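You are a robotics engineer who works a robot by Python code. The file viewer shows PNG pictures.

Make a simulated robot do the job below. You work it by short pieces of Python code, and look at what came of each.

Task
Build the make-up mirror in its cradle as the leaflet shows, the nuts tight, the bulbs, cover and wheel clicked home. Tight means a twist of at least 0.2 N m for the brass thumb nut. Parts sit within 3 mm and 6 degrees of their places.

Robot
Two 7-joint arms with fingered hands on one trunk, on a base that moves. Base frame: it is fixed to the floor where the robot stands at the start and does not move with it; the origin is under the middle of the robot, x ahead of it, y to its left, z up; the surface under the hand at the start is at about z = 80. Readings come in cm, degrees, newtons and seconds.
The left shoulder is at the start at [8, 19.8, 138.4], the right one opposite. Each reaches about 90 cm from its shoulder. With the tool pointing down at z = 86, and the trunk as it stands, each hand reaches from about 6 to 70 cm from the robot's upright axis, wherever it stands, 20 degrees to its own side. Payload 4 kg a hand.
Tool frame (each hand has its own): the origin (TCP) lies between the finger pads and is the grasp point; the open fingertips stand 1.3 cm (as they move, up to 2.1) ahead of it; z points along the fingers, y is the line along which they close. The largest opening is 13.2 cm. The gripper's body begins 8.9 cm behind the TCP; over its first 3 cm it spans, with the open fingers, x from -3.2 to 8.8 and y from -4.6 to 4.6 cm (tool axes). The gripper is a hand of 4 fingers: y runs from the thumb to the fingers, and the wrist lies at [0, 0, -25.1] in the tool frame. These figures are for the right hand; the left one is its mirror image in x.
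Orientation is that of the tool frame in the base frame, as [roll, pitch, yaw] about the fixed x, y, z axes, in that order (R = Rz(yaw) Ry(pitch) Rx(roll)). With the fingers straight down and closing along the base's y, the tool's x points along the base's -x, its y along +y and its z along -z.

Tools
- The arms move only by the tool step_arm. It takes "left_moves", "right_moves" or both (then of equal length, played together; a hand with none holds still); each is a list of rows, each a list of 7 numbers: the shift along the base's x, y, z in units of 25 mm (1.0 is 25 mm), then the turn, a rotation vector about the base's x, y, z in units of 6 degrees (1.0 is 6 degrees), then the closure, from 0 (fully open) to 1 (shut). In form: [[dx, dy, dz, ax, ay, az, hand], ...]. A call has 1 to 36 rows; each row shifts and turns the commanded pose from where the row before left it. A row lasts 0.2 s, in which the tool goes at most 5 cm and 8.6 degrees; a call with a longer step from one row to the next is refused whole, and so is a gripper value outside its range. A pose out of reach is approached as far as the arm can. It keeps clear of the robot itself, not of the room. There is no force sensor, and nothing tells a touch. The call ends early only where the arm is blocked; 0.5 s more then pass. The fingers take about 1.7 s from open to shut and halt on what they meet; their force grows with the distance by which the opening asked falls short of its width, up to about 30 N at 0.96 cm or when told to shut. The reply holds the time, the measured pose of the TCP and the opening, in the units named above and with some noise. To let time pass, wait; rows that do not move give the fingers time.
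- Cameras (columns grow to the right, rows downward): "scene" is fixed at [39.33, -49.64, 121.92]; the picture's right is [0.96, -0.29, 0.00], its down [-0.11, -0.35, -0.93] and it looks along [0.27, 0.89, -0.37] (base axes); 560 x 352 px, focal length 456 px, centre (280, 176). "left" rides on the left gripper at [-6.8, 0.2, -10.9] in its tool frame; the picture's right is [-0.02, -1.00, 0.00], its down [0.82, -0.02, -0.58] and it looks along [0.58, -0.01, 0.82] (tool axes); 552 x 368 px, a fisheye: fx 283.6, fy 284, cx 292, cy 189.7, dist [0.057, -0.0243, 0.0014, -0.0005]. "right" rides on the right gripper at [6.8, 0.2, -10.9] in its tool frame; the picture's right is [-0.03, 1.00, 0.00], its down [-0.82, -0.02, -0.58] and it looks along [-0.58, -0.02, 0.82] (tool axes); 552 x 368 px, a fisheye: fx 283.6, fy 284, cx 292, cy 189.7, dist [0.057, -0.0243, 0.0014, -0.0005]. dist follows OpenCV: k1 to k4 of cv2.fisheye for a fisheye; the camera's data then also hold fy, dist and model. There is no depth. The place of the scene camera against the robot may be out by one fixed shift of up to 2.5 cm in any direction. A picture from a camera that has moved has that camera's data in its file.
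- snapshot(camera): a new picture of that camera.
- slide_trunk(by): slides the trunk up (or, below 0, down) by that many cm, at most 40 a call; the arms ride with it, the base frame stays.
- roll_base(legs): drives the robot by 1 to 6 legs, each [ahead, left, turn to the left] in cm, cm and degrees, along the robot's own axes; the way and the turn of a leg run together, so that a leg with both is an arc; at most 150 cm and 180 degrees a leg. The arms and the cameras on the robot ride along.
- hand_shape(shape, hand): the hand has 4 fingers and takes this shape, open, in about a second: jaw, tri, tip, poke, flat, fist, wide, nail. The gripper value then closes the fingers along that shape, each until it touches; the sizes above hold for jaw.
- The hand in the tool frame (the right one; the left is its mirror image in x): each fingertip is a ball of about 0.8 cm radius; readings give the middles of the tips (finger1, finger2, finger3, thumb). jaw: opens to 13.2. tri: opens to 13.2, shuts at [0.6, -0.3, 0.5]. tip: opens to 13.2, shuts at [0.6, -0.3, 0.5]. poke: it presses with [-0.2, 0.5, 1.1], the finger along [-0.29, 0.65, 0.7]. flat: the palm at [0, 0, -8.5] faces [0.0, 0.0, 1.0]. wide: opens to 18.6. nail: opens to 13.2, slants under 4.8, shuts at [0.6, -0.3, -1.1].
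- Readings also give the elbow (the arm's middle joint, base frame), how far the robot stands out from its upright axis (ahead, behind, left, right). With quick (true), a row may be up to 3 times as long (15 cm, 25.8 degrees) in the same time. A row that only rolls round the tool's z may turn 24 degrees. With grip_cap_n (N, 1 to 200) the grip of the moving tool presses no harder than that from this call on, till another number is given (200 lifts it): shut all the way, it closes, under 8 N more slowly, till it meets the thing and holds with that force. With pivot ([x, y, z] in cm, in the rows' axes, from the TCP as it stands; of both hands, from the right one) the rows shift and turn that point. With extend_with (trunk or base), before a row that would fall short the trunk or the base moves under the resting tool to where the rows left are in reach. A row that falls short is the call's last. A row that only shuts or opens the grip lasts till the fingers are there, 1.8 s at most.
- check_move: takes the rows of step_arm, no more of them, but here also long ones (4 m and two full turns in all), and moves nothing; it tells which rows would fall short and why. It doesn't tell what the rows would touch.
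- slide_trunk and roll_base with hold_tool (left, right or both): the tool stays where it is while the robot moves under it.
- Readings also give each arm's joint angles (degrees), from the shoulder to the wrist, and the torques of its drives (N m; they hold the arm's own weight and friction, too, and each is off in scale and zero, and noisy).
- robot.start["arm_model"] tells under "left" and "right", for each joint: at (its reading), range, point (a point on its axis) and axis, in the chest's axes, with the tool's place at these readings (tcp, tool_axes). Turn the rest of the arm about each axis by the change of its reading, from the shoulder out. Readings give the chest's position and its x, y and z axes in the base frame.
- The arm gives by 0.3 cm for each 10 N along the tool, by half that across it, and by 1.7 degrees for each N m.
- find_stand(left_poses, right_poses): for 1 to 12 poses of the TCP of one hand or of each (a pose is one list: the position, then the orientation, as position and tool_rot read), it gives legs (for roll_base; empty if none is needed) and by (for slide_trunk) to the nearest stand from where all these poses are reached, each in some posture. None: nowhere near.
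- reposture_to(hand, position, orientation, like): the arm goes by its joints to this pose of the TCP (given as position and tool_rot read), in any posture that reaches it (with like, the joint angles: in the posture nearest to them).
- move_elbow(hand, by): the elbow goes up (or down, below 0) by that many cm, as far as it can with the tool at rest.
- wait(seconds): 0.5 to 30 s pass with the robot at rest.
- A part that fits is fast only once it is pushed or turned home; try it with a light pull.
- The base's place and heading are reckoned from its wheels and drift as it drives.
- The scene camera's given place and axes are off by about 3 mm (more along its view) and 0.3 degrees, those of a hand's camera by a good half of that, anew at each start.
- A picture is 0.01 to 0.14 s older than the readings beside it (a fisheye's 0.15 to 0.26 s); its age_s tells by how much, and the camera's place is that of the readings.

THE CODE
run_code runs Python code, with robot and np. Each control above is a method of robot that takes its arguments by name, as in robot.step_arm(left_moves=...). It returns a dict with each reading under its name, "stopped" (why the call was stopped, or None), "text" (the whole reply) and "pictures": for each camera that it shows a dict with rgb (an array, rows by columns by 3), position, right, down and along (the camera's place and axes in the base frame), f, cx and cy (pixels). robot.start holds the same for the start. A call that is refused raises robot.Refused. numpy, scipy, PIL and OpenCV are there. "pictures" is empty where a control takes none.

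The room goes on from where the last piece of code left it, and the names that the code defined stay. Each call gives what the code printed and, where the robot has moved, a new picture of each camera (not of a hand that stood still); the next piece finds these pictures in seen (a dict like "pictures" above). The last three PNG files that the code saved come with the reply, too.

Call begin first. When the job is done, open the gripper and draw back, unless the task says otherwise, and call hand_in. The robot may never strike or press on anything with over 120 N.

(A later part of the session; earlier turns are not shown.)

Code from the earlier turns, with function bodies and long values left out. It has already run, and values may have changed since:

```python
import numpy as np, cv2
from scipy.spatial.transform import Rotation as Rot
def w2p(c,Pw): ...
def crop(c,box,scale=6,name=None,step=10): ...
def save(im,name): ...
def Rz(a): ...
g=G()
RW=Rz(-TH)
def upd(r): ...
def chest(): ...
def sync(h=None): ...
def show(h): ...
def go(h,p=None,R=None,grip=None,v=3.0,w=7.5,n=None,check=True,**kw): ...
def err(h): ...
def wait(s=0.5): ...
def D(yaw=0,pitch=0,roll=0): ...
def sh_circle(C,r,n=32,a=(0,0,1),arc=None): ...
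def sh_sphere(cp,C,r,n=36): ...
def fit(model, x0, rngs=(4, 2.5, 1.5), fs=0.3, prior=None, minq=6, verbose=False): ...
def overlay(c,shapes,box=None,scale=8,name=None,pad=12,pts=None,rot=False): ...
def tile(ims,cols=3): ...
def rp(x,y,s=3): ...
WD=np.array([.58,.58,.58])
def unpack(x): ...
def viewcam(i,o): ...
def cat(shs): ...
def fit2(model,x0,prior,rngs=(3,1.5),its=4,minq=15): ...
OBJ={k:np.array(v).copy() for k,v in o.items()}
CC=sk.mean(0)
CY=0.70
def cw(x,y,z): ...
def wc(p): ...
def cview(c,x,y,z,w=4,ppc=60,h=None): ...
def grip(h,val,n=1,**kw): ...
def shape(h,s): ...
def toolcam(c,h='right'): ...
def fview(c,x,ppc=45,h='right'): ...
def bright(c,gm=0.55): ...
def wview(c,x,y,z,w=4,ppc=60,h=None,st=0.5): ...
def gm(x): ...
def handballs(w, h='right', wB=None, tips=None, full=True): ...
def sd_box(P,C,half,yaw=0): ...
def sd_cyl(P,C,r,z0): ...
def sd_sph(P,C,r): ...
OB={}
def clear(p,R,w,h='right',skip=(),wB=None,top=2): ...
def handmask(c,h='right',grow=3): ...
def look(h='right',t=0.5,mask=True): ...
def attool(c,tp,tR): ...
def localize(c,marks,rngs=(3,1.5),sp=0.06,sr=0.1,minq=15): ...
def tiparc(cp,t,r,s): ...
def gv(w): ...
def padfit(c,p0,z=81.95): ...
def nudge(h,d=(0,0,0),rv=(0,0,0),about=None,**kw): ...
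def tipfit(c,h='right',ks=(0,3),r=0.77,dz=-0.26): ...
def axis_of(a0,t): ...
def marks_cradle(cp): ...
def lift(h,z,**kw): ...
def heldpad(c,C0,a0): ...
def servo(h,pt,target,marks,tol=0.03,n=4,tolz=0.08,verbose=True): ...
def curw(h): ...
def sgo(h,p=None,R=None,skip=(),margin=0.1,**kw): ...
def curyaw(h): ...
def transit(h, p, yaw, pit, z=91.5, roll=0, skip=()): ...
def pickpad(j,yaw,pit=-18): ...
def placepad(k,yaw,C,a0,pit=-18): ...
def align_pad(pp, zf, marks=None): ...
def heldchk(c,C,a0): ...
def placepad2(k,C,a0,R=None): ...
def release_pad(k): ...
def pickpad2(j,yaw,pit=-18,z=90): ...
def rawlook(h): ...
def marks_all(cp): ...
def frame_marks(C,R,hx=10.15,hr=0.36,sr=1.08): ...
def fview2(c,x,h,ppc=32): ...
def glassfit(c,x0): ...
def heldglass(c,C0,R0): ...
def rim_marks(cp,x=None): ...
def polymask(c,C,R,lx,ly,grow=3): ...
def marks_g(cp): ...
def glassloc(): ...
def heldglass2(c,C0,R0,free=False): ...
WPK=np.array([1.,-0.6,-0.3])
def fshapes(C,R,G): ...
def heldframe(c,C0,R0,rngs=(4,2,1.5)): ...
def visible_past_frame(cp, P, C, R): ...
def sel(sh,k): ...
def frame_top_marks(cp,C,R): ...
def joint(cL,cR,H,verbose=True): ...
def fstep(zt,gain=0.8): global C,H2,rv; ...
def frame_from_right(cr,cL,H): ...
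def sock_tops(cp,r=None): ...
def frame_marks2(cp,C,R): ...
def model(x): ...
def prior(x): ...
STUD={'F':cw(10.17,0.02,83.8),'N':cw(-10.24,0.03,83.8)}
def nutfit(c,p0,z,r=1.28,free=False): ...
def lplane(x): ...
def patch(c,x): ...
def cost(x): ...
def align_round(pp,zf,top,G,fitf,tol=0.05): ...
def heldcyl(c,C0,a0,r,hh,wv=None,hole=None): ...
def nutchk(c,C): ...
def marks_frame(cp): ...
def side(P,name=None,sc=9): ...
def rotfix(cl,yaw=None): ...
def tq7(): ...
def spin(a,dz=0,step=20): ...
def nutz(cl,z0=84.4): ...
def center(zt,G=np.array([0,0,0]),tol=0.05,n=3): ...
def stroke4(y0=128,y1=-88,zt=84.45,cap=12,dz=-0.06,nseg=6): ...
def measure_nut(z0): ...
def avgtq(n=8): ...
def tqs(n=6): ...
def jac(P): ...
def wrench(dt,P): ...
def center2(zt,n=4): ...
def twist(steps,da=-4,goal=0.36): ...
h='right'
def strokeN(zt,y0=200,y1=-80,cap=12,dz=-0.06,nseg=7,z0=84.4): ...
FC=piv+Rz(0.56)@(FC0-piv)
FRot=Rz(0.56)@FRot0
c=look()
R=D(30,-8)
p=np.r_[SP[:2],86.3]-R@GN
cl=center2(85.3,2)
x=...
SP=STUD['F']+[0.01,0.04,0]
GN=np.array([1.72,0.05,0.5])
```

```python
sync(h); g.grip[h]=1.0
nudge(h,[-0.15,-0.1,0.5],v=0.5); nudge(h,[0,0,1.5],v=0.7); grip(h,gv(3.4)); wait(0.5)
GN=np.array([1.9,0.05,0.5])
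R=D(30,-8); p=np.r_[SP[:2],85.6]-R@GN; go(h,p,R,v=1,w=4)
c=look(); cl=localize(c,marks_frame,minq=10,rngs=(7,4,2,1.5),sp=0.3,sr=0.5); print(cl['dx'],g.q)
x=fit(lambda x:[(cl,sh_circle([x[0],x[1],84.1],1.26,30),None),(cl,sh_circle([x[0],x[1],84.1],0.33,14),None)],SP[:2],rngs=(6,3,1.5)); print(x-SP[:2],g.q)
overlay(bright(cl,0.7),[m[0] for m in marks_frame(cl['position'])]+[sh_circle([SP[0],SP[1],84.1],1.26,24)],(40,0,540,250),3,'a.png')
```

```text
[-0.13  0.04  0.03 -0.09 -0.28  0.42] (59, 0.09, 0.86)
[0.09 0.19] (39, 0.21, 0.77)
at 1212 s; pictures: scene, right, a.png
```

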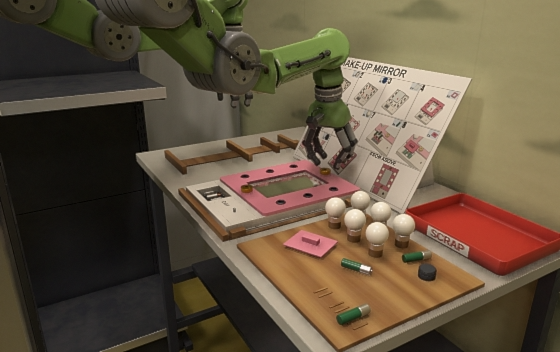

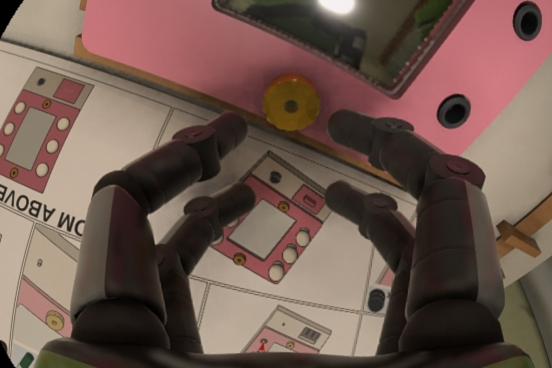

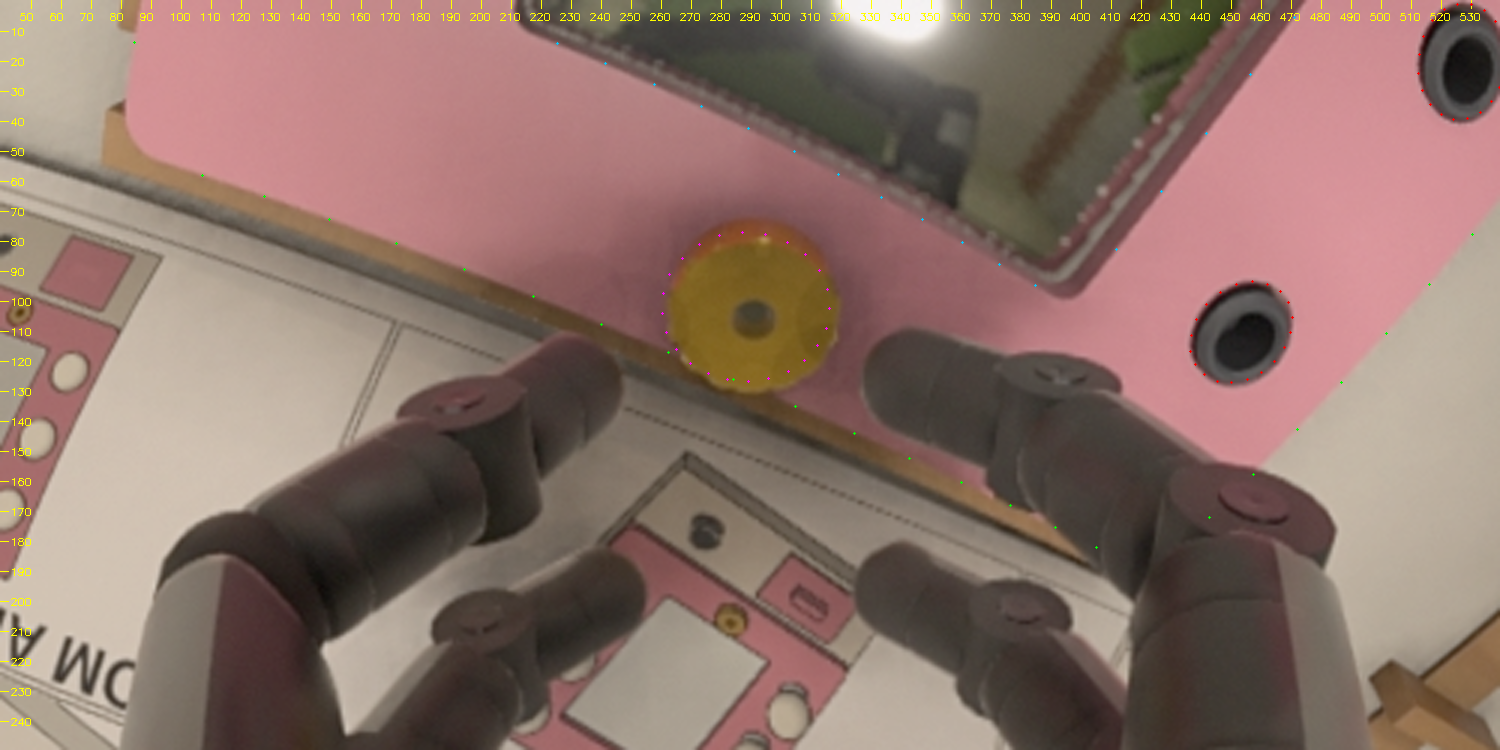

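```python
def nutxy(cl,p0,z=84.1):
    b=bright(cl,0.6); b.pop('F',None)
    return fit(lambda x:[(b,sh_circle([x[0],x[1],z],1.28,30),None),(b,sh_circle([x[0],x[1],z],0.33,14),None)],p0[:2],rngs=(5,3,1.5),minq=4)
def center3(zt,n=5):
    global SP
    for i in range(n):
        c=look(); cl=localize(c,marks_frame,minq=10,rngs=(6,3,1.5),sp=0.15,sr=0.3); x=nutxy(cl,SP); assert np.linalg.norm(x-SP[:2])<0.4
        d=np.r_[x,zt]-(cl['tp']+cl['tR']@GN); print('   ',d,x-SP[:2],g.q)
        if (np.linalg.norm(d[:2])<0.06 and abs(d[2])<0.05) or i==n-1: break
        nudge(h,d,v=0.5)
    return cl,x
SP=STUD['F']+[0.09,0.19,0]
cl,x=center3(84.3,3); t0=tqs(); cl,x=center3(83.82)
im=overlay(bright(cl,0.55),[sh_circle([*x,84.1],1.28,24)],(235,85,345,170),5)
r=grip(h,1.0,grip_cap_n=30); c=look(); print(c['tips'])
save(tile([im,crop(bright(c,0.55),(235,85,345,170),5)],2),'a.png')
```

```text
[-0.28 -0.05 -0.99] [0.02 0.03] (39, 0.34, 0.74)
    [-0.02 -0.09  0.03] [0.01 0.03] (42, 0.3, 0.76)
    [ 0.06 -0.03  0.01] [0.01 0.03] (40, 0.21, 0.88)
    [ 0.05 -0.02 -0.48] [0.   0.04] (42, 0.28, 0.79)
    [-0.08  0.02 -0.02] [0.01 0.03] (41, 0.21, 0.8)
    [ 0.06 -0.01  0.  ] [0.   0.03] (43, 0.28, 0.77)
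[[ 1.81  2.05  0.5 ]
 [-1.82  1.25  0.51]
 [-1.73 -1.    0.68]
 [ 1.77 -1.8   0.55]]
at 1222 s; pictures: scene, right, a.png
```

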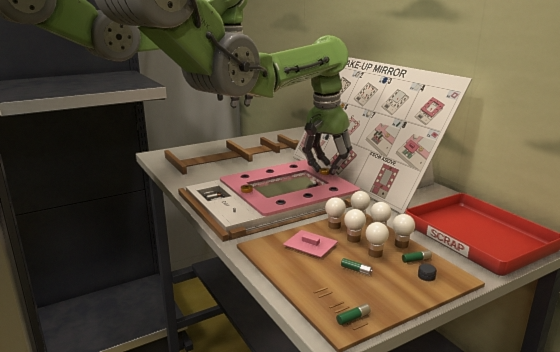

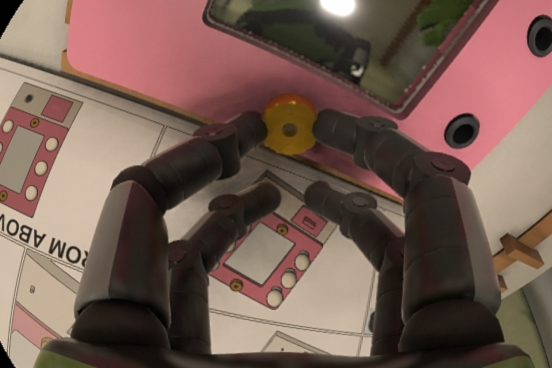

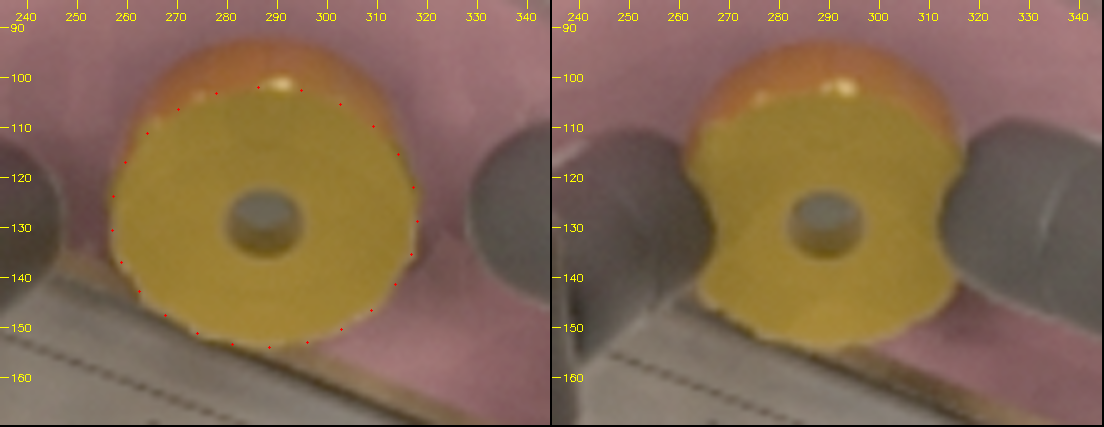

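```python
def twist2(steps,da=-4,goal=0.36):
    ims=[]
    for i in range(steps):
        if i: nudge(h,[0,0,0],[0,0,da],about=GN)
        w=wrench(tqs(4)-t0,np.r_[SP[:2],83.8]); c=look(t=0)
        print(round(curyaw(h)),'F,Mz',w,'lag',err(h)[1][2].round(2),c['tips'][[0,3]].ravel(),'z',(c['tp']+c['tR']@GN)[2].round(2))
        ims.append(crop(bright(c,0.55),(245,92,335,165),4))
        if -w[3]>goal or c['tips'][0,1]-c['tips'][3,1]<2.3 or np.linalg.norm(w[:3])>9: break
    save(tile(ims,4),'a.png')
r=grip(h,1.0,grip_cap_n=30); wait(1); print(g.st['right_fingertips'])
twist2(8)
```

```text
[[1.78, 1.46, 0.28], [-1.76, -0.11, -0.03], [-1.78, -0.6, 0.58], [1.87, -1.29, 0.41]]
30 F,Mz [ 1.24  0.23 -1.61 -0.06] lag -0.19 [ 1.78  1.46  0.28  1.87 -1.29  0.41] z 83.67
26 F,Mz [-0.98  1.78  0.49  0.03] lag 0.13 [ 1.86  1.41  0.32  1.87 -1.29  0.41] z 83.72
22 F,Mz [ 2.25  1.72  1.72 -0.09] lag 0.03 [ 1.78  1.46  0.37  1.87 -1.29  0.41] z 83.73
18 F,Mz [ 0.86  0.18  3.18 -0.22] lag 0.43 [ 1.78  1.46  0.37  1.68 -1.22  0.42] z 83.71
14 F,Mz [ 1.24  0.79  3.01 -0.35] lag 0.73 [ 1.78  1.46  0.37  1.81 -1.29  0.41] z 83.74
10 F,Mz [-5.97 -0.53  5.68 -0.11] lag 0.0 [ 1.79  1.36  0.32  1.85 -1.24  0.36] z 83.82
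6 F,Mz [-5.9  -0.89  5.36 -0.13] lag -0.01 [ 1.79  1.36  0.32  1.82 -1.35  0.4 ] z 83.87
2 F,Mz [-12.59   0.03   5.1    0.03] lag -0.28 [ 1.8   1.16  0.32  1.79 -1.09  0.29] z 84.06
at 1246 s; pictures: scene, right, a.png
```

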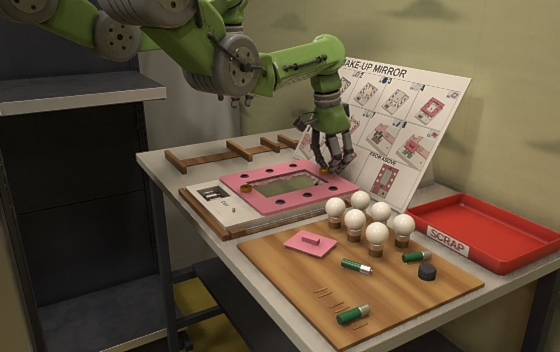

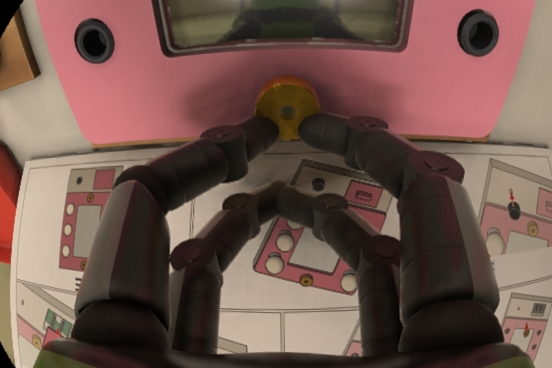

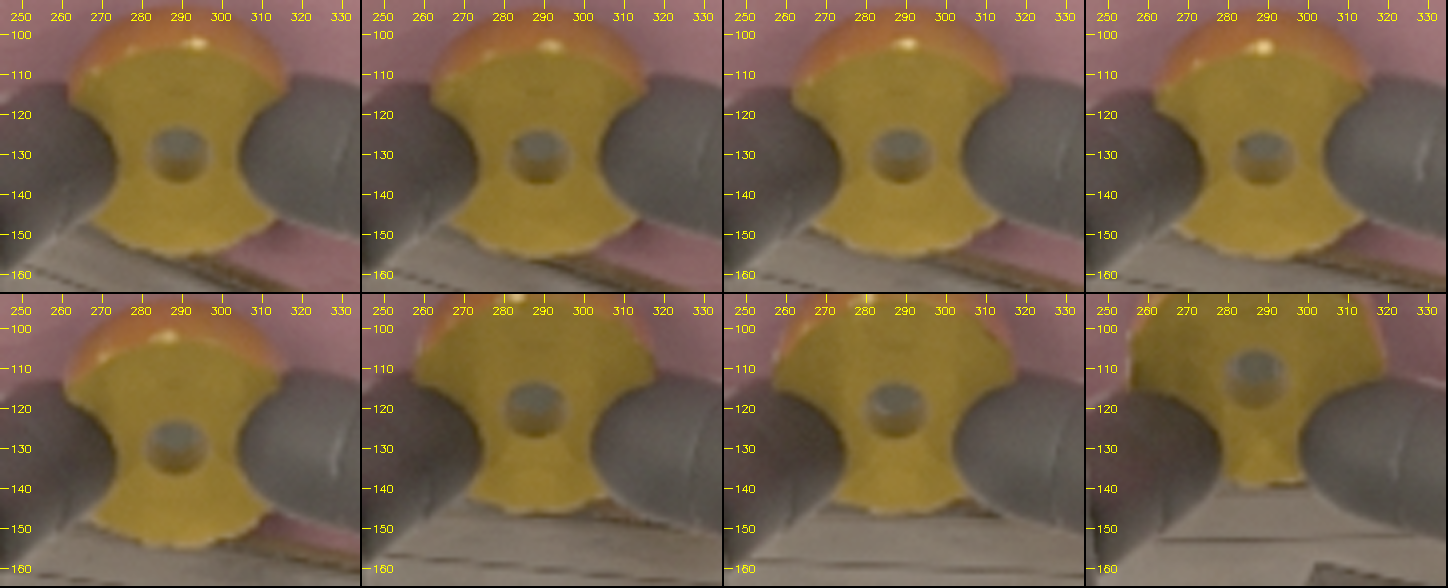

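```python
grip(h,gv(3.6)); wait(0.5); nudge(h,[-0.3,0,2.5],v=1)
V6=[]
for p,yaw,pit in [([82,24,91],0,-8),([78,24,91],0,-8),([76,24,91],90,0),([76,24,91],180,0),([74,16,91],180,0),([76,22,91],-70,0)]:
    if abs(yaw-curyaw(h))>100: sgo(h,None,D((yaw+curyaw(h))/2,0),v=2)
    sgo(h,p,D(yaw,pit),v=2); V6.append(look())
save(tile([bright(c,0.7)['rgb'] for c in V6],3),'a.png')
```

```text
at 1270 s; pictures: scene, right, a.png
```

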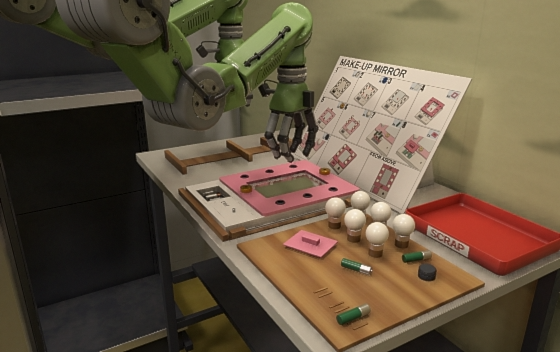

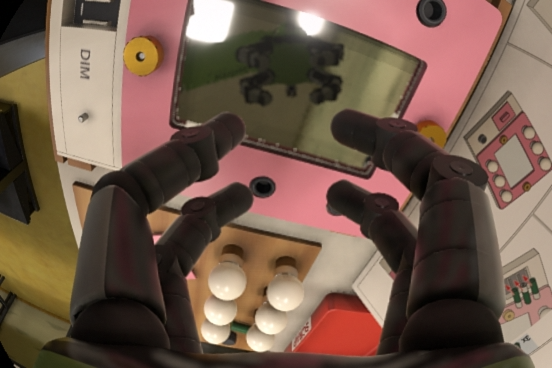

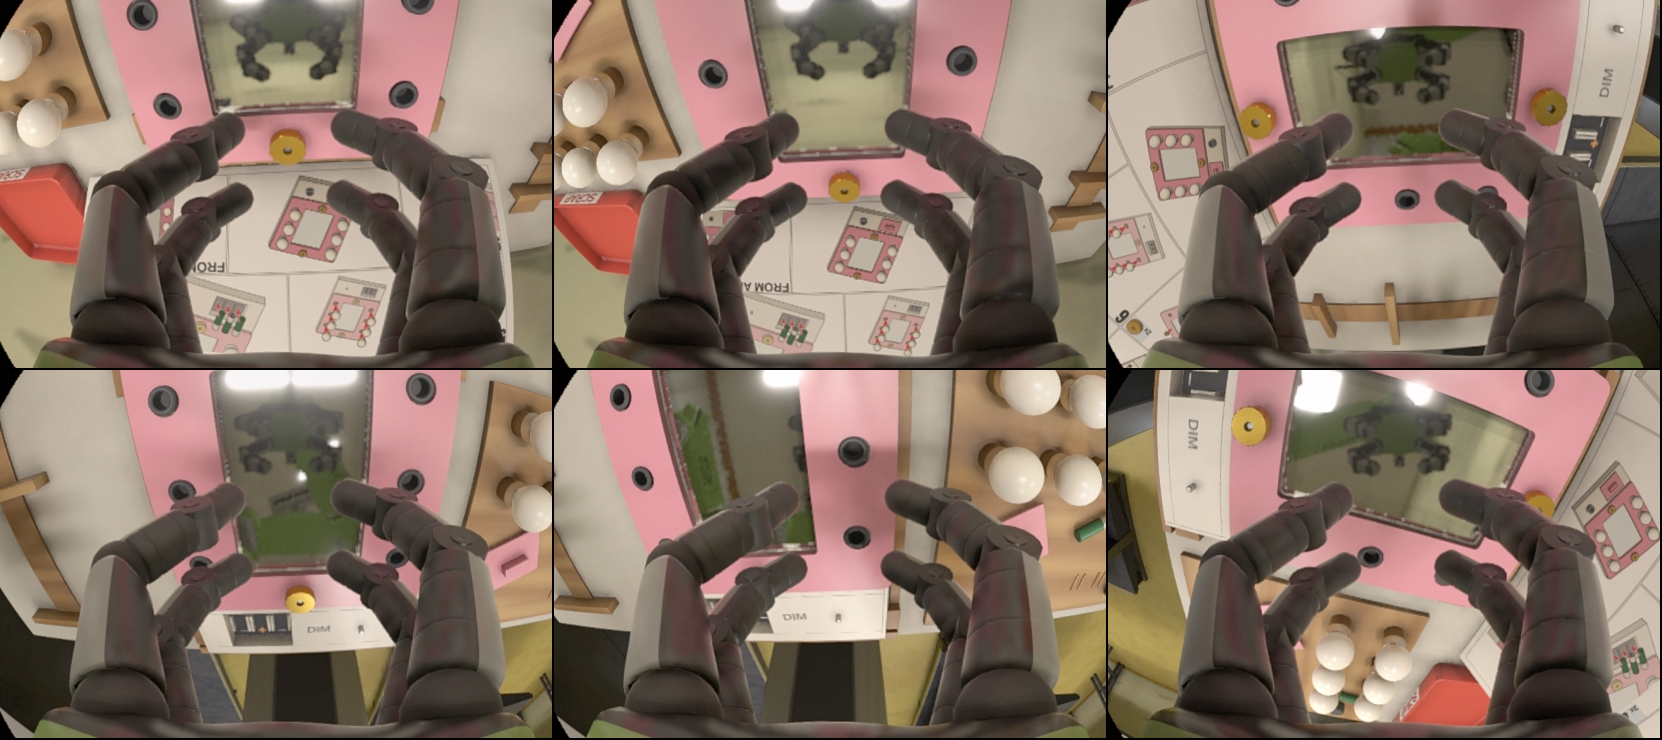

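```python
SK=np.array(OBJ['sock'])[:,:2]
def xf(P,x):  # planar move about CC
    P=np.array(P,float); return (P-np.r_[CC[:2],0])@Rz(x[2]).T+np.r_[CC[:2],0]+[x[0],x[1],0]
def fmarks(cp,C,R): return frame_marks2(cp,C,R)[:2]+[(frame_top_marks(cp,C,R)[2][0],WPK*[1,.5,.5])]
Vb=[bright(c,0.6) for c in V6]
for b in Vb: b.pop('F',None)
def vcam(c,x): return attool(c,c['rp']+x[:3],Rot.from_rotvec(x[3:],degrees=True).as_matrix()@c['rR'])
def model(x):
    o=[]; C=xf(FC,x[:3]); R=Rz(x[2])@FRot
    for i,c in enumerate(V6):
        d=vcam(c,x[9+6*i:15+6*i]); o+=[(d,sh,wv) for sh,wv in fmarks(d['position'],C,R)]
        db=vcam(Vb[i],x[9+6*i:15+6*i])
        o.append((db,cat([sh_circle(xf([*p,83.0+x[7]],x[3:6]),0.67+x[6],16) for p in SK]),WD*1.5))
        o.append((db,cat([sh_circle(xf([*STUD[k][:2],84.12+x[8]],x[3:6]),0.33,12) for k in 'FN']),None))
    return o
x=fit2(model,np.zeros(9+6*len(V6)),lambda x:np.r_[x[:9]/3,(x[9:].reshape(-1,6)/[.08,.08,.08,.12,.12,.12]).ravel()]*0.4,rngs=(5,3,1.5,1.5),minq=8)
print(x[:9],g.sd[:9],g.q); print(x[9:].reshape(-1,6).round(2)); X6=x
ims=[]
for i,k in [(4,1),(4,0),(0,2),(0,5),(3,5),(3,2)]:
    d=vcam(Vb[i],x[9+6*i:15+6*i]); P=xf([*SK[k],83.0+x[7]],x[3:6]); u=w2p(d,P)
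    ims.append(overlay(d,[sh_circle(P,0.67+x[6],16)],(u[0]-22,u[1]-22,u[0]+22,u[1]+22),10))
save(tile(ims,3),'a.png')
save(crop(bright(V6[0],0.8),(160,160,400,360),5)[::-1,::-1].copy(),'b.png')
```

```text
[-0.14 -0.04 -0.43  0.08  0.15  0.1   0.14  0.02 -0.22] [0.03 0.03 0.05 0.03 0.03 0.06 0.   0.01 0.01] (853, 0.15, 0.83)
[[ 0.04 -0.02  0.02 -0.03 -0.01 -0.02]
 [-0.03 -0.06  0.01 -0.08 -0.12 -0.06]
 [ 0.    0.02  0.09 -0.06 -0.03  0.02]
 [ 0.02  0.02  0.1   0.02  0.02  0.05]
 [ 0.03  0.   -0.02 -0.04  0.01 -0.01]
 [-0.06  0.03  0.02 -0.04  0.1   0.02]]
at 1270 s; pictures: a.png, b.png
```

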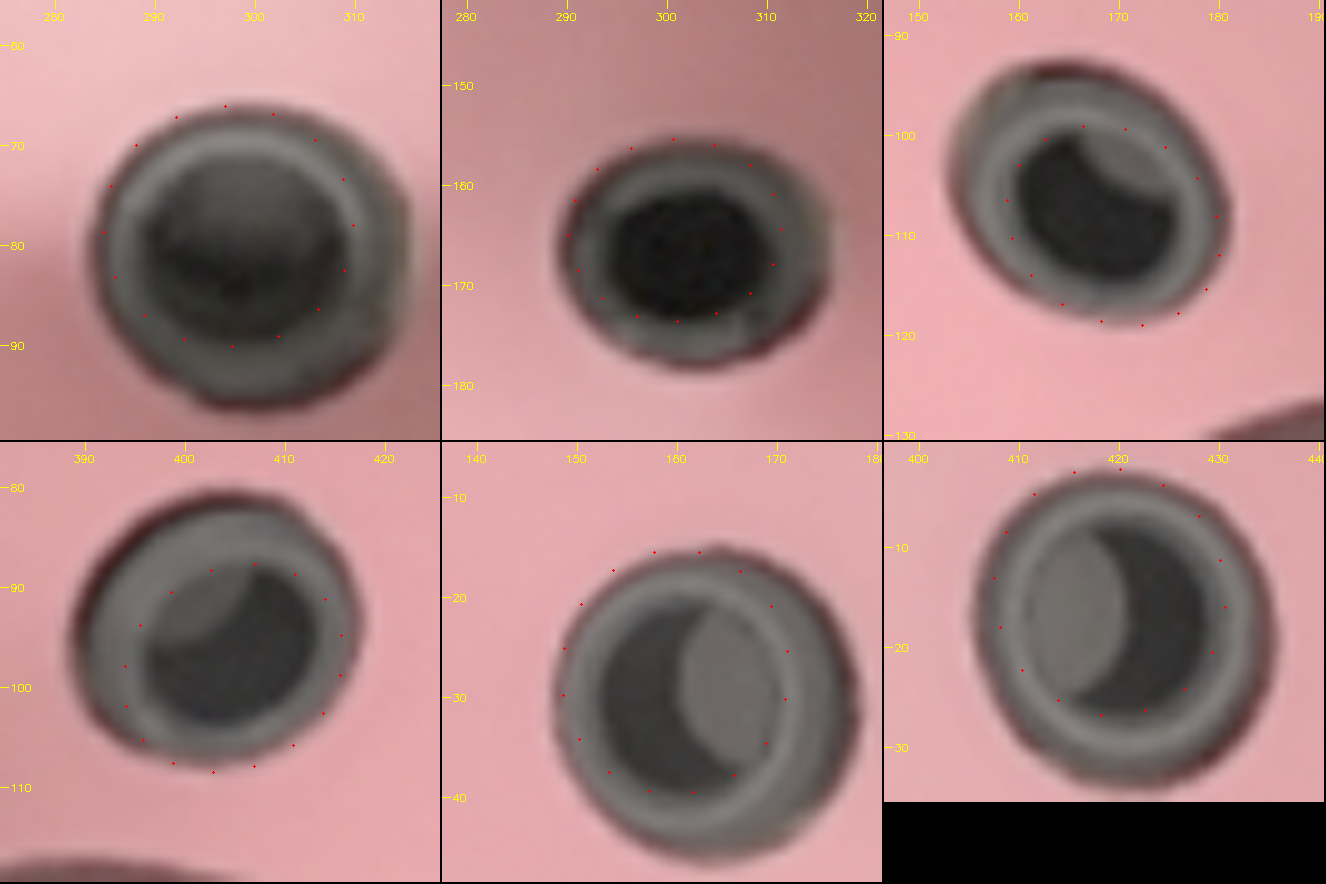

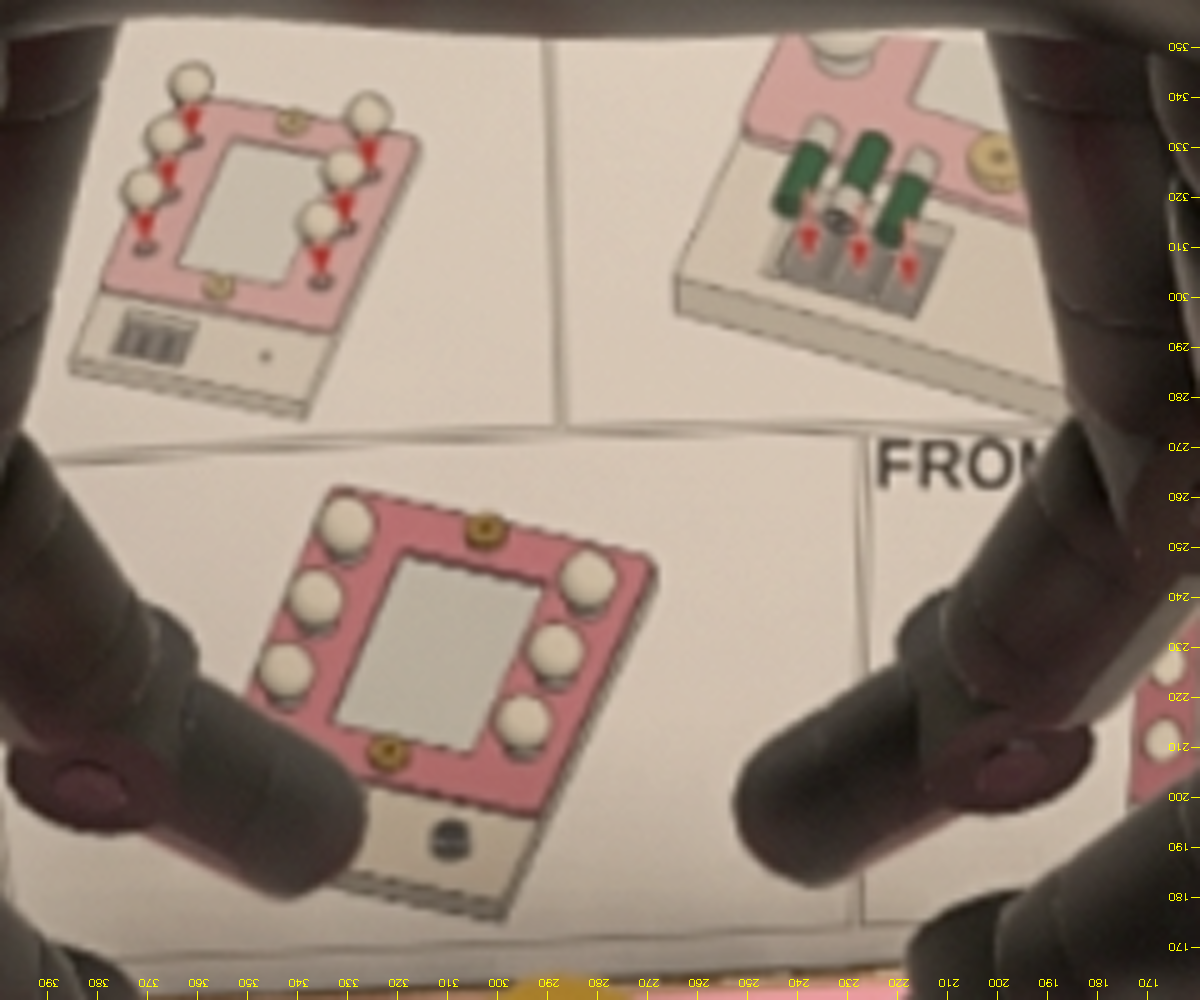

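```python
WS=np.array([-1.,1,1])
def model(x):
    o=[]; C=xf(FC,x[:3]); R=Rz(x[2])@FRot
    for i,c in enumerate(V6):
        d=vcam(c,x[9+6*i:15+6*i]); o+=[(d,sh,wv) for sh,wv in fmarks(d['position'],C,R)]
        db=vcam(Vb[i],x[9+6*i:15+6*i])
        o.append((db,cat([sh_circle(xf([*p,83.0+x[7]],x[3:6]),0.63+x[6],20) for p in SK]),WS*1.2))
        o.append((db,cat([sh_circle(xf([*STUD[k][:2],84.12+x[8]],x[3:6]),0.33,12) for k in 'FN']),np.array([.7,.5,0])))
    return o
x0=X6.copy(); x0[3:9]=[0,0.05,0,0,0,0]
x=fit2(model,x0,lambda x:np.r_[x[:9]/3,(x[9:].reshape(-1,6)/[.08,.08,.08,.12,.12,.12]).ravel()]*0.4,rngs=(2.5,2,1.5,1.5),minq=8)
print(x[:9],g.sd[:9],g.q); print(x[9:].reshape(-1,6).round(2)); X6=x
ims=[]
for i,k in [(4,1),(4,0),(0,2),(0,5),(3,5),(3,2)]:
    d=vcam(Vb[i],x[9+6*i:15+6*i]); P=xf([*SK[k],83.0+x[7]],x[3:6]); u=w2p(d,P)
    ims.append(overlay(d,[sh_circle(P,0.63+x[6],16)],(u[0]-22,u[1]-22,u[0]+22,u[1]+22),10))
save(tile(ims,3),'a.png')
```

```text
[-0.14 -0.04 -0.43 -0.1   0.08  0.11 -0.    0.03 -0.02] [0.03 0.03 0.05 0.03 0.03 0.05 0.   0.01 0.01] (1011, 0.16, 0.87)
[[ 0.05 -0.02  0.01 -0.02  0.04 -0.01]
 [-0.03 -0.06  0.01 -0.09 -0.1  -0.06]
 [ 0.    0.02  0.09 -0.06  0.    0.04]
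 [ 0.03  0.03  0.1  -0.01  0.03  0.04]
 [ 0.02 -0.   -0.03  0.   -0.01 -0.04]
 [-0.06  0.04  0.03 -0.05  0.11  0.03]]
at 1270 s; pictures: a.png
```

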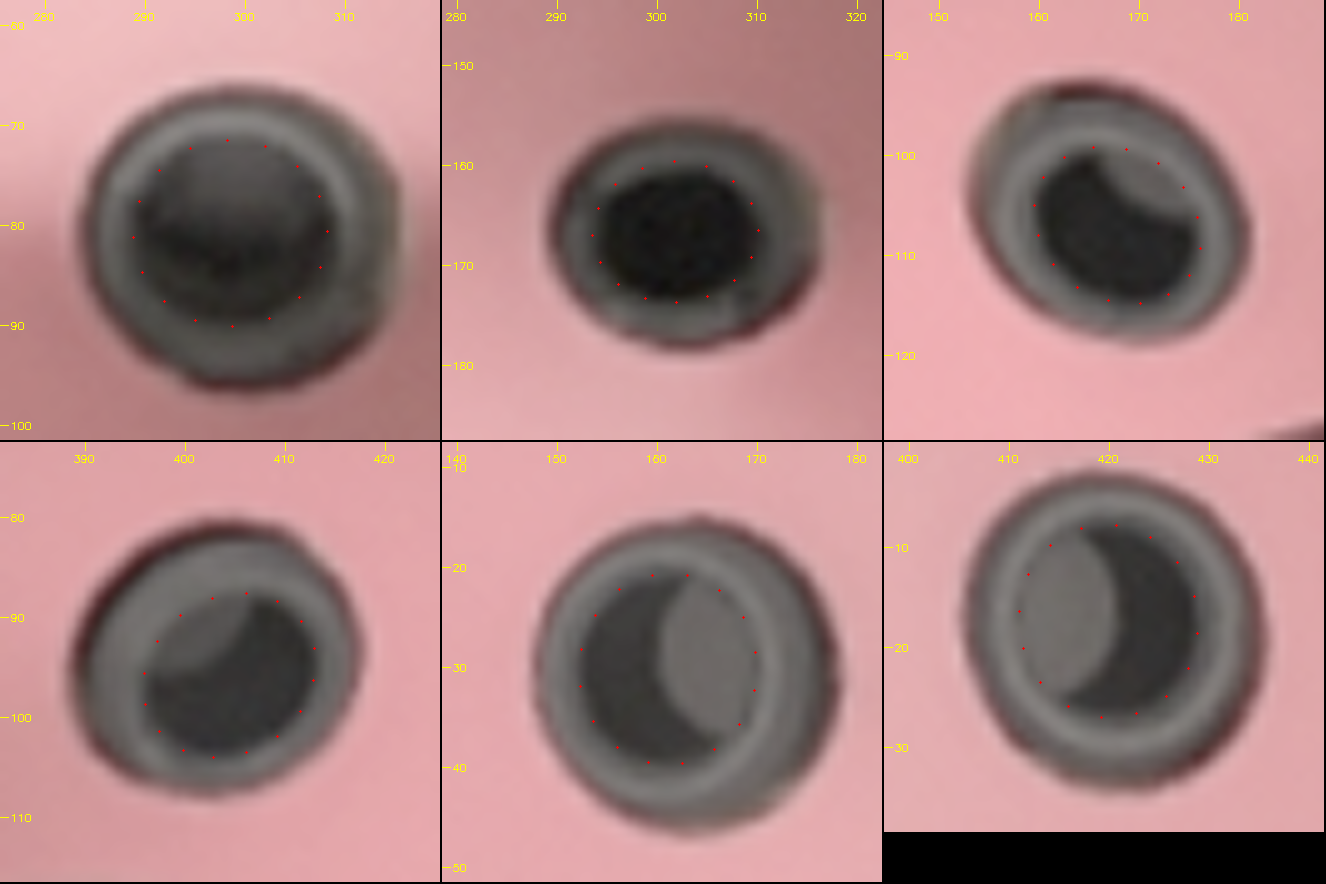

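```python
x=X6
FRot=Rz(x[2])@FRot; FC=xf(FC,x[:3])
SOCKW=np.array([xf([*p,83.03],x[3:6]) for p in SK])
STUD={k:xf(v,x[3:6]) for k,v in STUD.items()}
CC_old,CY_old=np.array(CC,float),CY
CC=np.array(CC,float); CC[:2]+=x[3:5]; CY=CY+x[5]
print(SOCKW,[wc(p).round(2) for p in SOCKW],wc(FC),wc(STUD['F']),wc(STUD['N']))
BUL=[np.array(b,float) for b in OBJ['bulbs']]; print(BUL)
for j in (5,2):
    print(j,[(yaw,clear(BUL[j][:3]+[0,0,0.5],D(yaw),3.8,skip=('bulb%d'%j,'bst%d'%j),top=1)[0]) for yaw in range(-90,181,15)])
grip(h,gv(3.8))
transit(h,[81.4,9],0,0,z=93)
c=look(); 
crop(bright(c,0.8),(60,0,330,200),5,'a.png')
```

```text
[[69.61 15.54 83.03]
 [76.2  15.63 83.03]
 [82.79 15.72 83.03]
 [69.38 31.93 83.03]
 [75.97 32.02 83.03]
 [82.57 32.11 83.03]] [array([-6.59, -8.19, 83.03]), array([-0.  , -8.2 , 83.03]), array([ 6.59, -8.2 , 83.03]), array([-6.59,  8.19, 83.03]), array([ 0.  ,  8.2 , 83.03]), array([ 6.6 ,  8.19, 83.03])] [-0.08 -0.1  82.96] [10.17  0.02 83.8 ] [-10.24   0.03  83.8 ]
[array([75.58, -6.84, 84.85]), array([75.5 , -1.04, 84.86]), array([75.43,  4.76, 84.86]), array([81.55, -6.76, 84.86]), array([81.48, -0.97, 84.87]), array([81.42,  4.83, 84.86])]
5 [(-90, (0.36, 'bulb2')), (-75, (0.22, 'bulb2')), (-60, (-0.09, 'bulb2')), (-45, (-0.15, 'bulb4')), (-30, (-0.6, 'bulb4')), (-15, (-0.45, 'bulb4')), (0, (0.25, 'bulb4')), (15, (0.05, 'bulb4')), (30, (-0.27, 'bulb4')), (45, (-0.08, 'bulb4')), (60, (-0.43, 'bulb2')), (75, (-0.32, 'bulb2')), (90, (0.36, 'bulb2')), (105, (-0.27, 'bulb2')), (120, (-0.45, 'bulb2')), (135, (-0.15, 'bulb4')), (150, (-0.6, 'bulb4')), (165, (-0.45, 'bulb4')), (180, (0.25, 'bulb4'))]
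2 [(-90, (0.37, 'bulb5')), (-75, (-0.27, 'bulb5')), (-60, (-0.44, 'bulb5')), (-45, (-0.15, 'bulb1')), (-30, (-0.6, 'bulb1')), (-15, (-0.46, 'bulb1')), (0, (0.24, 'bulb1')), (15, (0.05, 'bulb1')), (30, (-0.27, 'bulb1')), (45, (-0.09, 'bulb1')), (60, (-0.43, 'bulb5')), (75, (-0.31, 'bulb5')), (90, (0.37, 'bulb5')), (105, (0.23, 'bulb5')), (120, (-0.09, 'bulb5')), (135, (-0.15, 'bulb1')), (150, (-0.6, 'bulb1')), (165, (-0.46, 'bulb1')), (180, (0.24, 'bulb1'))]
at 1275 s; pictures: scene, right, a.png
```

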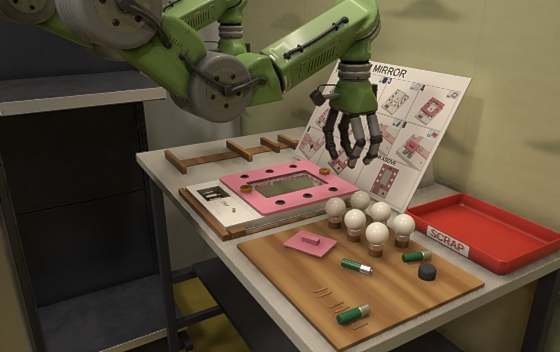

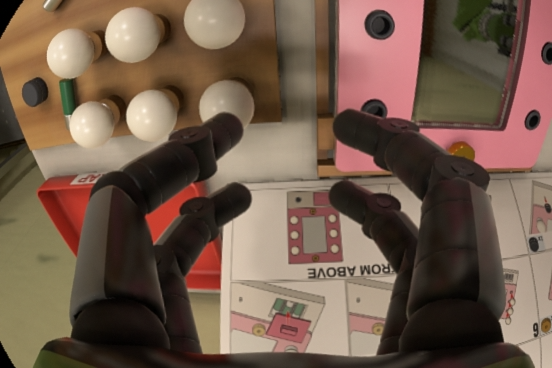

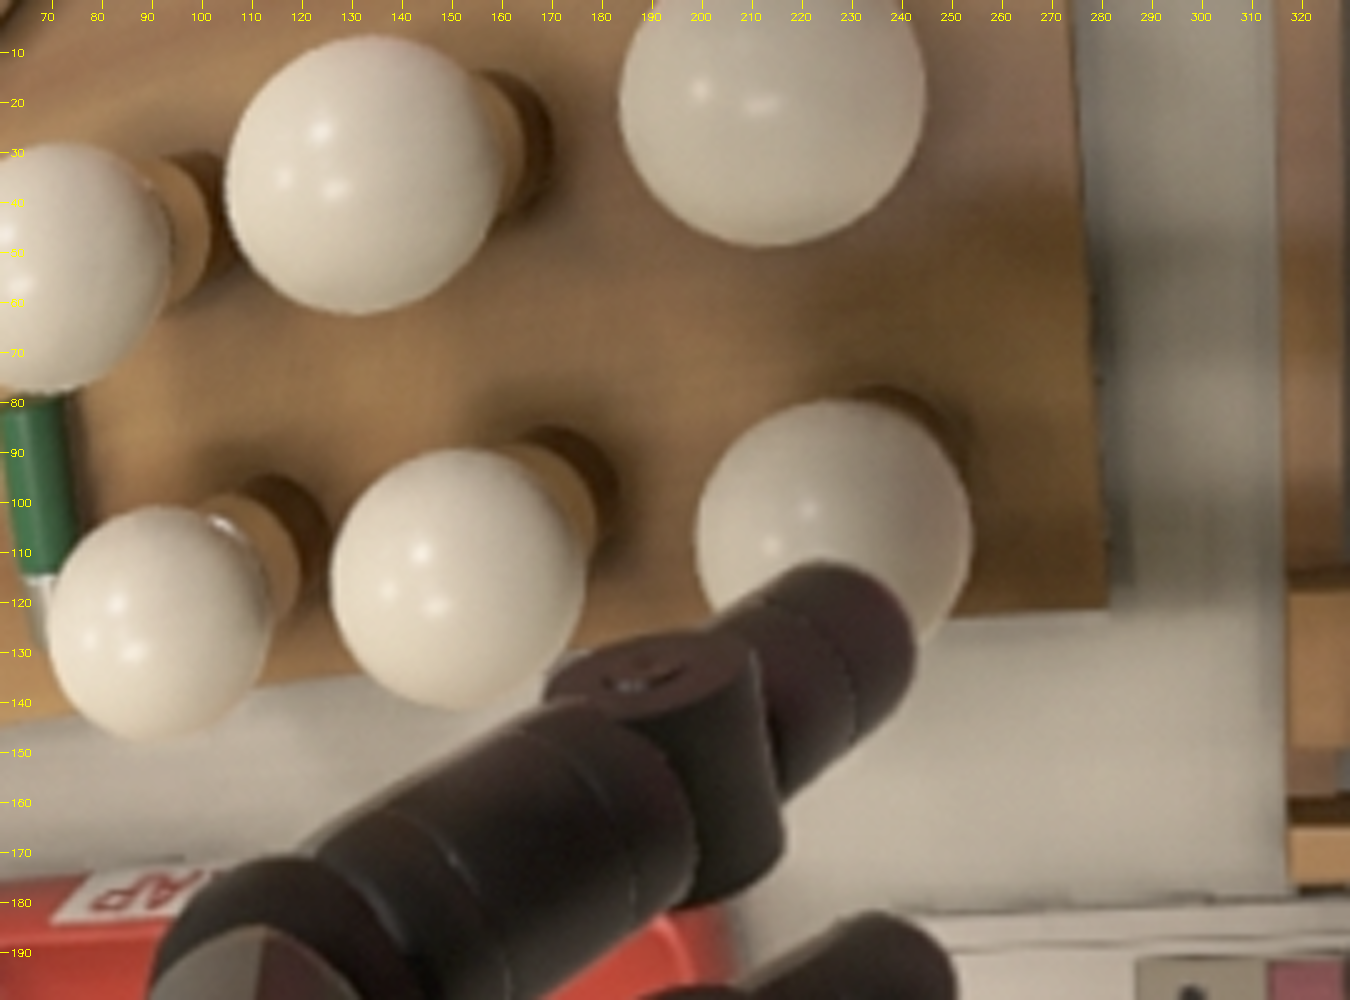

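```python
grip('left',0.0)
go('left',[78,48,95],D(-215,8),v=2,w=5); go('left',[79,46,92],D(-250,25),v=2,w=5); print(g.st['left_elbow'] if 'left_elbow' in g.st else [k for k in g.st])
go('left',[78,44,88.5],D(-255,40),v=1.5,w=4); show('left'); print(RW@np.array(g.st['left_elbow']))
def bulbfit(c,p0,zfix=True,r=1.888):
    p0=np.array(p0,float)
    if zfix:
        x=fit(lambda x:[(c,sh_sphere(c['position'],[x[0],x[1],p0[2]],r,48),None)],p0[:2],rngs=(4,2,1.5),minq=8); return np.r_[x,p0[2]]
    return fit(lambda x:[(c,sh_sphere(c['position'],x,r,48),None)],p0,rngs=(4,2,1.5),minq=8)
grip(h,gv(3.4))
j=5; transit(h,BUL[j],90,0,z=93); sgo(h,np.r_[BUL[j][:2],89.0],v=1.5)
c=look(); b=bulbfit(c,BUL[j]); print(b-BUL[j],g.q); b3=bulbfit(c,b,False); print(b3-BUL[j],g.q)
overlay(c,[sh_sphere(c['position'],b,1.888,48)],name='a.png',pad=30,scale=6)
```

```text
[35.54, 54.37, 109.54]
left t 1282.2 pos [77.42 43.79 88.64] rv [-36.8   28.1  100.14] w 13.19 q [25.6, -8.9, 39.3, 65.7, 84.8, -125.8, -139.4] chest z 137.67
[ 44.95  46.2  108.41]
[0.03 0.04 0.  ] (44, 0.16, 0.82)
[ 0.03  0.04 -0.  ] (43, 0.16, 0.81)
at 1287 s; pictures: scene, right, left, a.png
```

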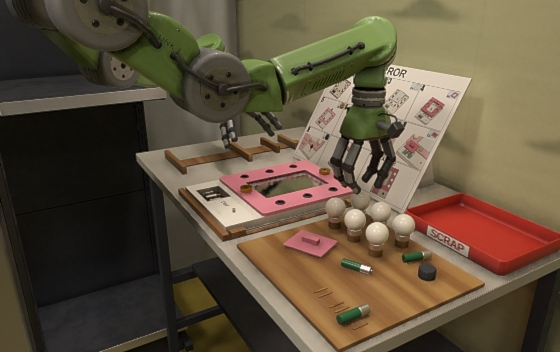

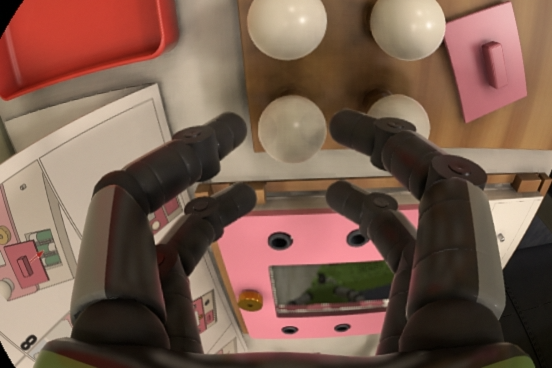

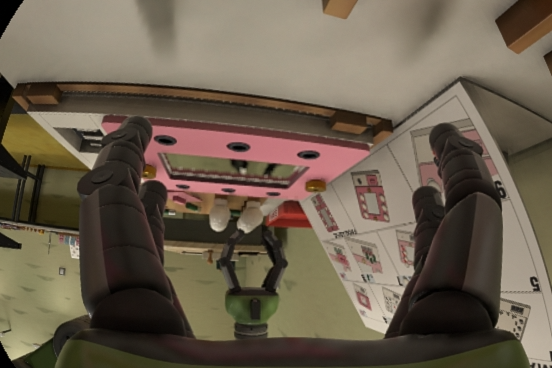

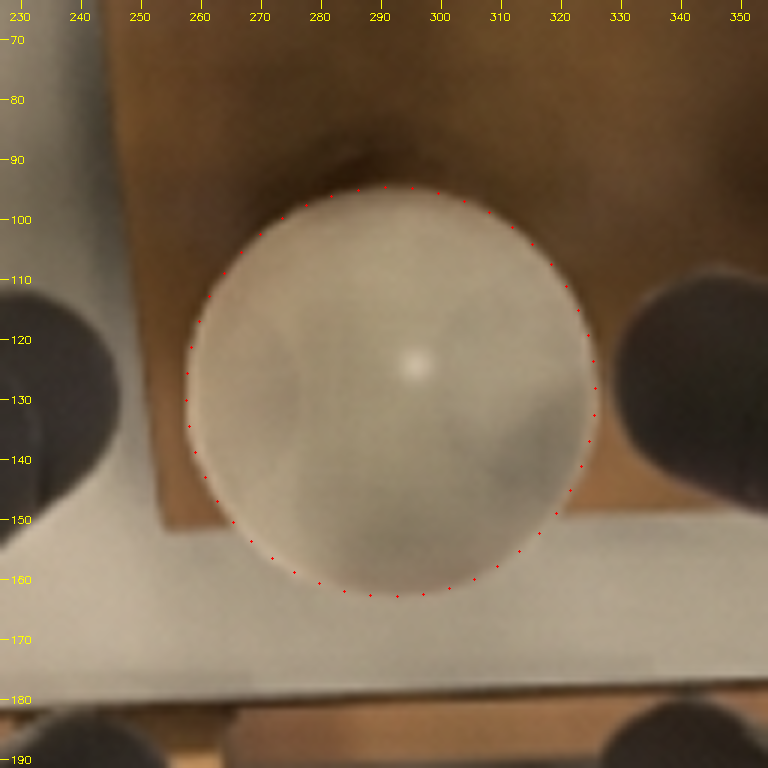

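```python
GB=np.array([0,0.02,0.5])
def align_bulb(j,tol=0.06):
    b=BUL[j].copy()
    for dz in (2.2,0.8,0,0,0,0,0):
        c=look(); b=bulbfit(c,b,False); q=g.q; assert np.linalg.norm(b-BUL[j])<0.5,b
        d=b+[0,0,dz]-(c['tp']+c['tR']@GB); rv=rotfix(c); print('  pick',(b-BUL[j]).round(2),d.round(2),q,rv.round(1))
        if dz==0 and np.linalg.norm(d[:2])<tol and abs(d[2])<0.1: break
        nudge(h,d,rv*0.5,about=GB,v=0.8)
    return c,b
def heldbulb(c,C0=GB):
    tc=toolcam(c); tc['mask']=handmask(c,grow=1); return bulbfit(tc,C0,False)
c,b=align_bulb(j); print(heldbulb(c),g.q)
t0=tqs(3)
grip(h,1.0,grip_cap_n=12); wait(1.0); c1=look(t=0); print(c1['tips'],heldbulb(c1),g.q,wrench(tqs(3)-t0,b))
save(tile([crop(bright(c,0.7),(200,80,380,250),3),crop(bright(c1,0.7),(200,80,380,250),3)],2),'a.png')
```

```text
pick [0.03 0.04 0.01] [-0.14 -0.24 -1.15] (43, 0.15, 0.86) [-0.7 -0.2 -0. ]
  pick [ 0.06 -0.06 -0.03] [-0.02  0.02 -1.37] (45, 0.22, 0.93) [-0.4  0.2  0. ]
  pick [0.07 0.06 0.06] [-0.01  0.05 -0.84] (48, 0.21, 0.9) [ 0.  -0.2  0. ]
  pick [ 0.09  0.06 -0.07] [-0.01 -0.04 -0.  ] (42, 0.22, 0.86) [-0.  -0.2 -0. ]
[0.04 0.03 0.5 ] (44, 0.21, 0.86)
[[ 1.84  1.6   0.36]
 [-1.84  1.54  0.39]
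 [-1.72 -1.28  0.38]
 [ 1.89 -1.27  0.52]] [0.09 0.1  0.23] (18, 0.19, 0.78) [-0.1  -0.15  0.29  0.04]
at 1297 s; pictures: scene, right, a.png
```

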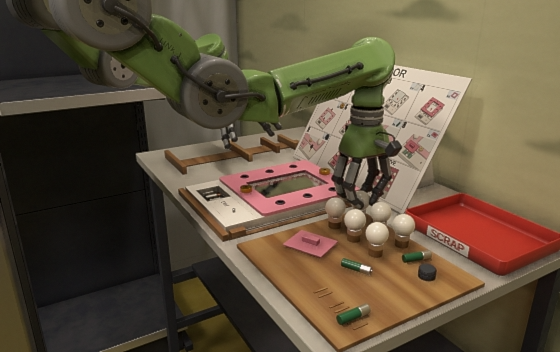

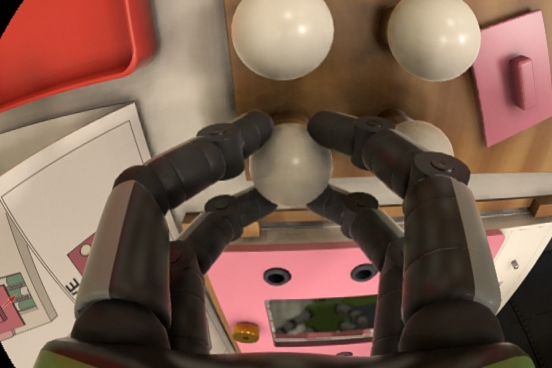

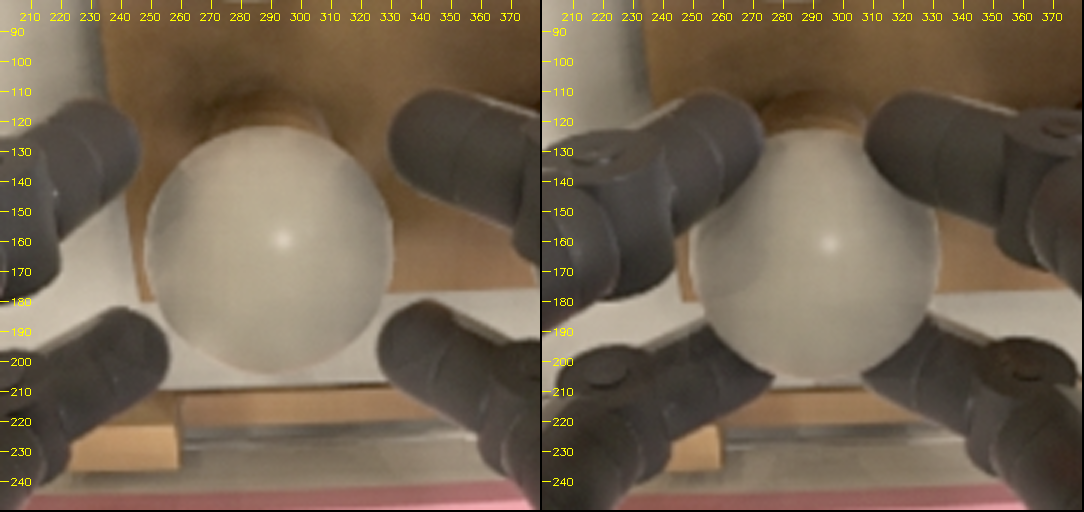

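```python
nudge(h,[0,0,3],v=0.5); OB.pop('bulb%d'%j); c=look(); print(c['tips'],heldbulb(c),g.q)
lift(h,90.5,v=1.0)
k=5
sgo(h,[79,14,90.5],v=1.2); sgo(h,np.r_[SOCKW[k][:2],90.0],v=1.2)
c=look(); Cb=heldbulb(c,[0.05,0.1,0.35]); print(Cb,g.q); cl=localize(c,marks_frame,minq=10); print(cl['dx'],g.q)
cL=look('left',t=0); cLl=localize(cL,marks_frame,minq=10); print(cLl['dx'],g.q)
Pb=cl['tp']+cl['tR']@Cb; u=w2p(cLl,Pb-[0,0,2.5])
save(overlay(bright(cLl,0.7),[sh_sphere(cLl['position'],Pb,1.888),sh_circle(SOCKW[k],0.63,16)],(u[0]-50,u[1]-65,u[0]+50,u[1]+65),7)[::-1,::-1].copy(),'a.png')
```

```text
[[ 1.84  1.6   0.36]
 [-1.84  1.54  0.39]
 [-1.72 -1.28  0.38]
 [ 1.87 -1.41  0.54]] [-0.03  0.09  0.52] (17, 0.18, 0.88)
[-0.21  0.07  0.68] (17, 0.2, 0.88)
[ 0.02 -0.06 -0.02 -0.06 -0.05  0.03] (85, 0.13, 0.96)
[ 0.03 -0.1   0.05  0.02  0.02  0.01] (182, 0.13, 0.97)
at 1307 s; pictures: scene, right, a.png
```

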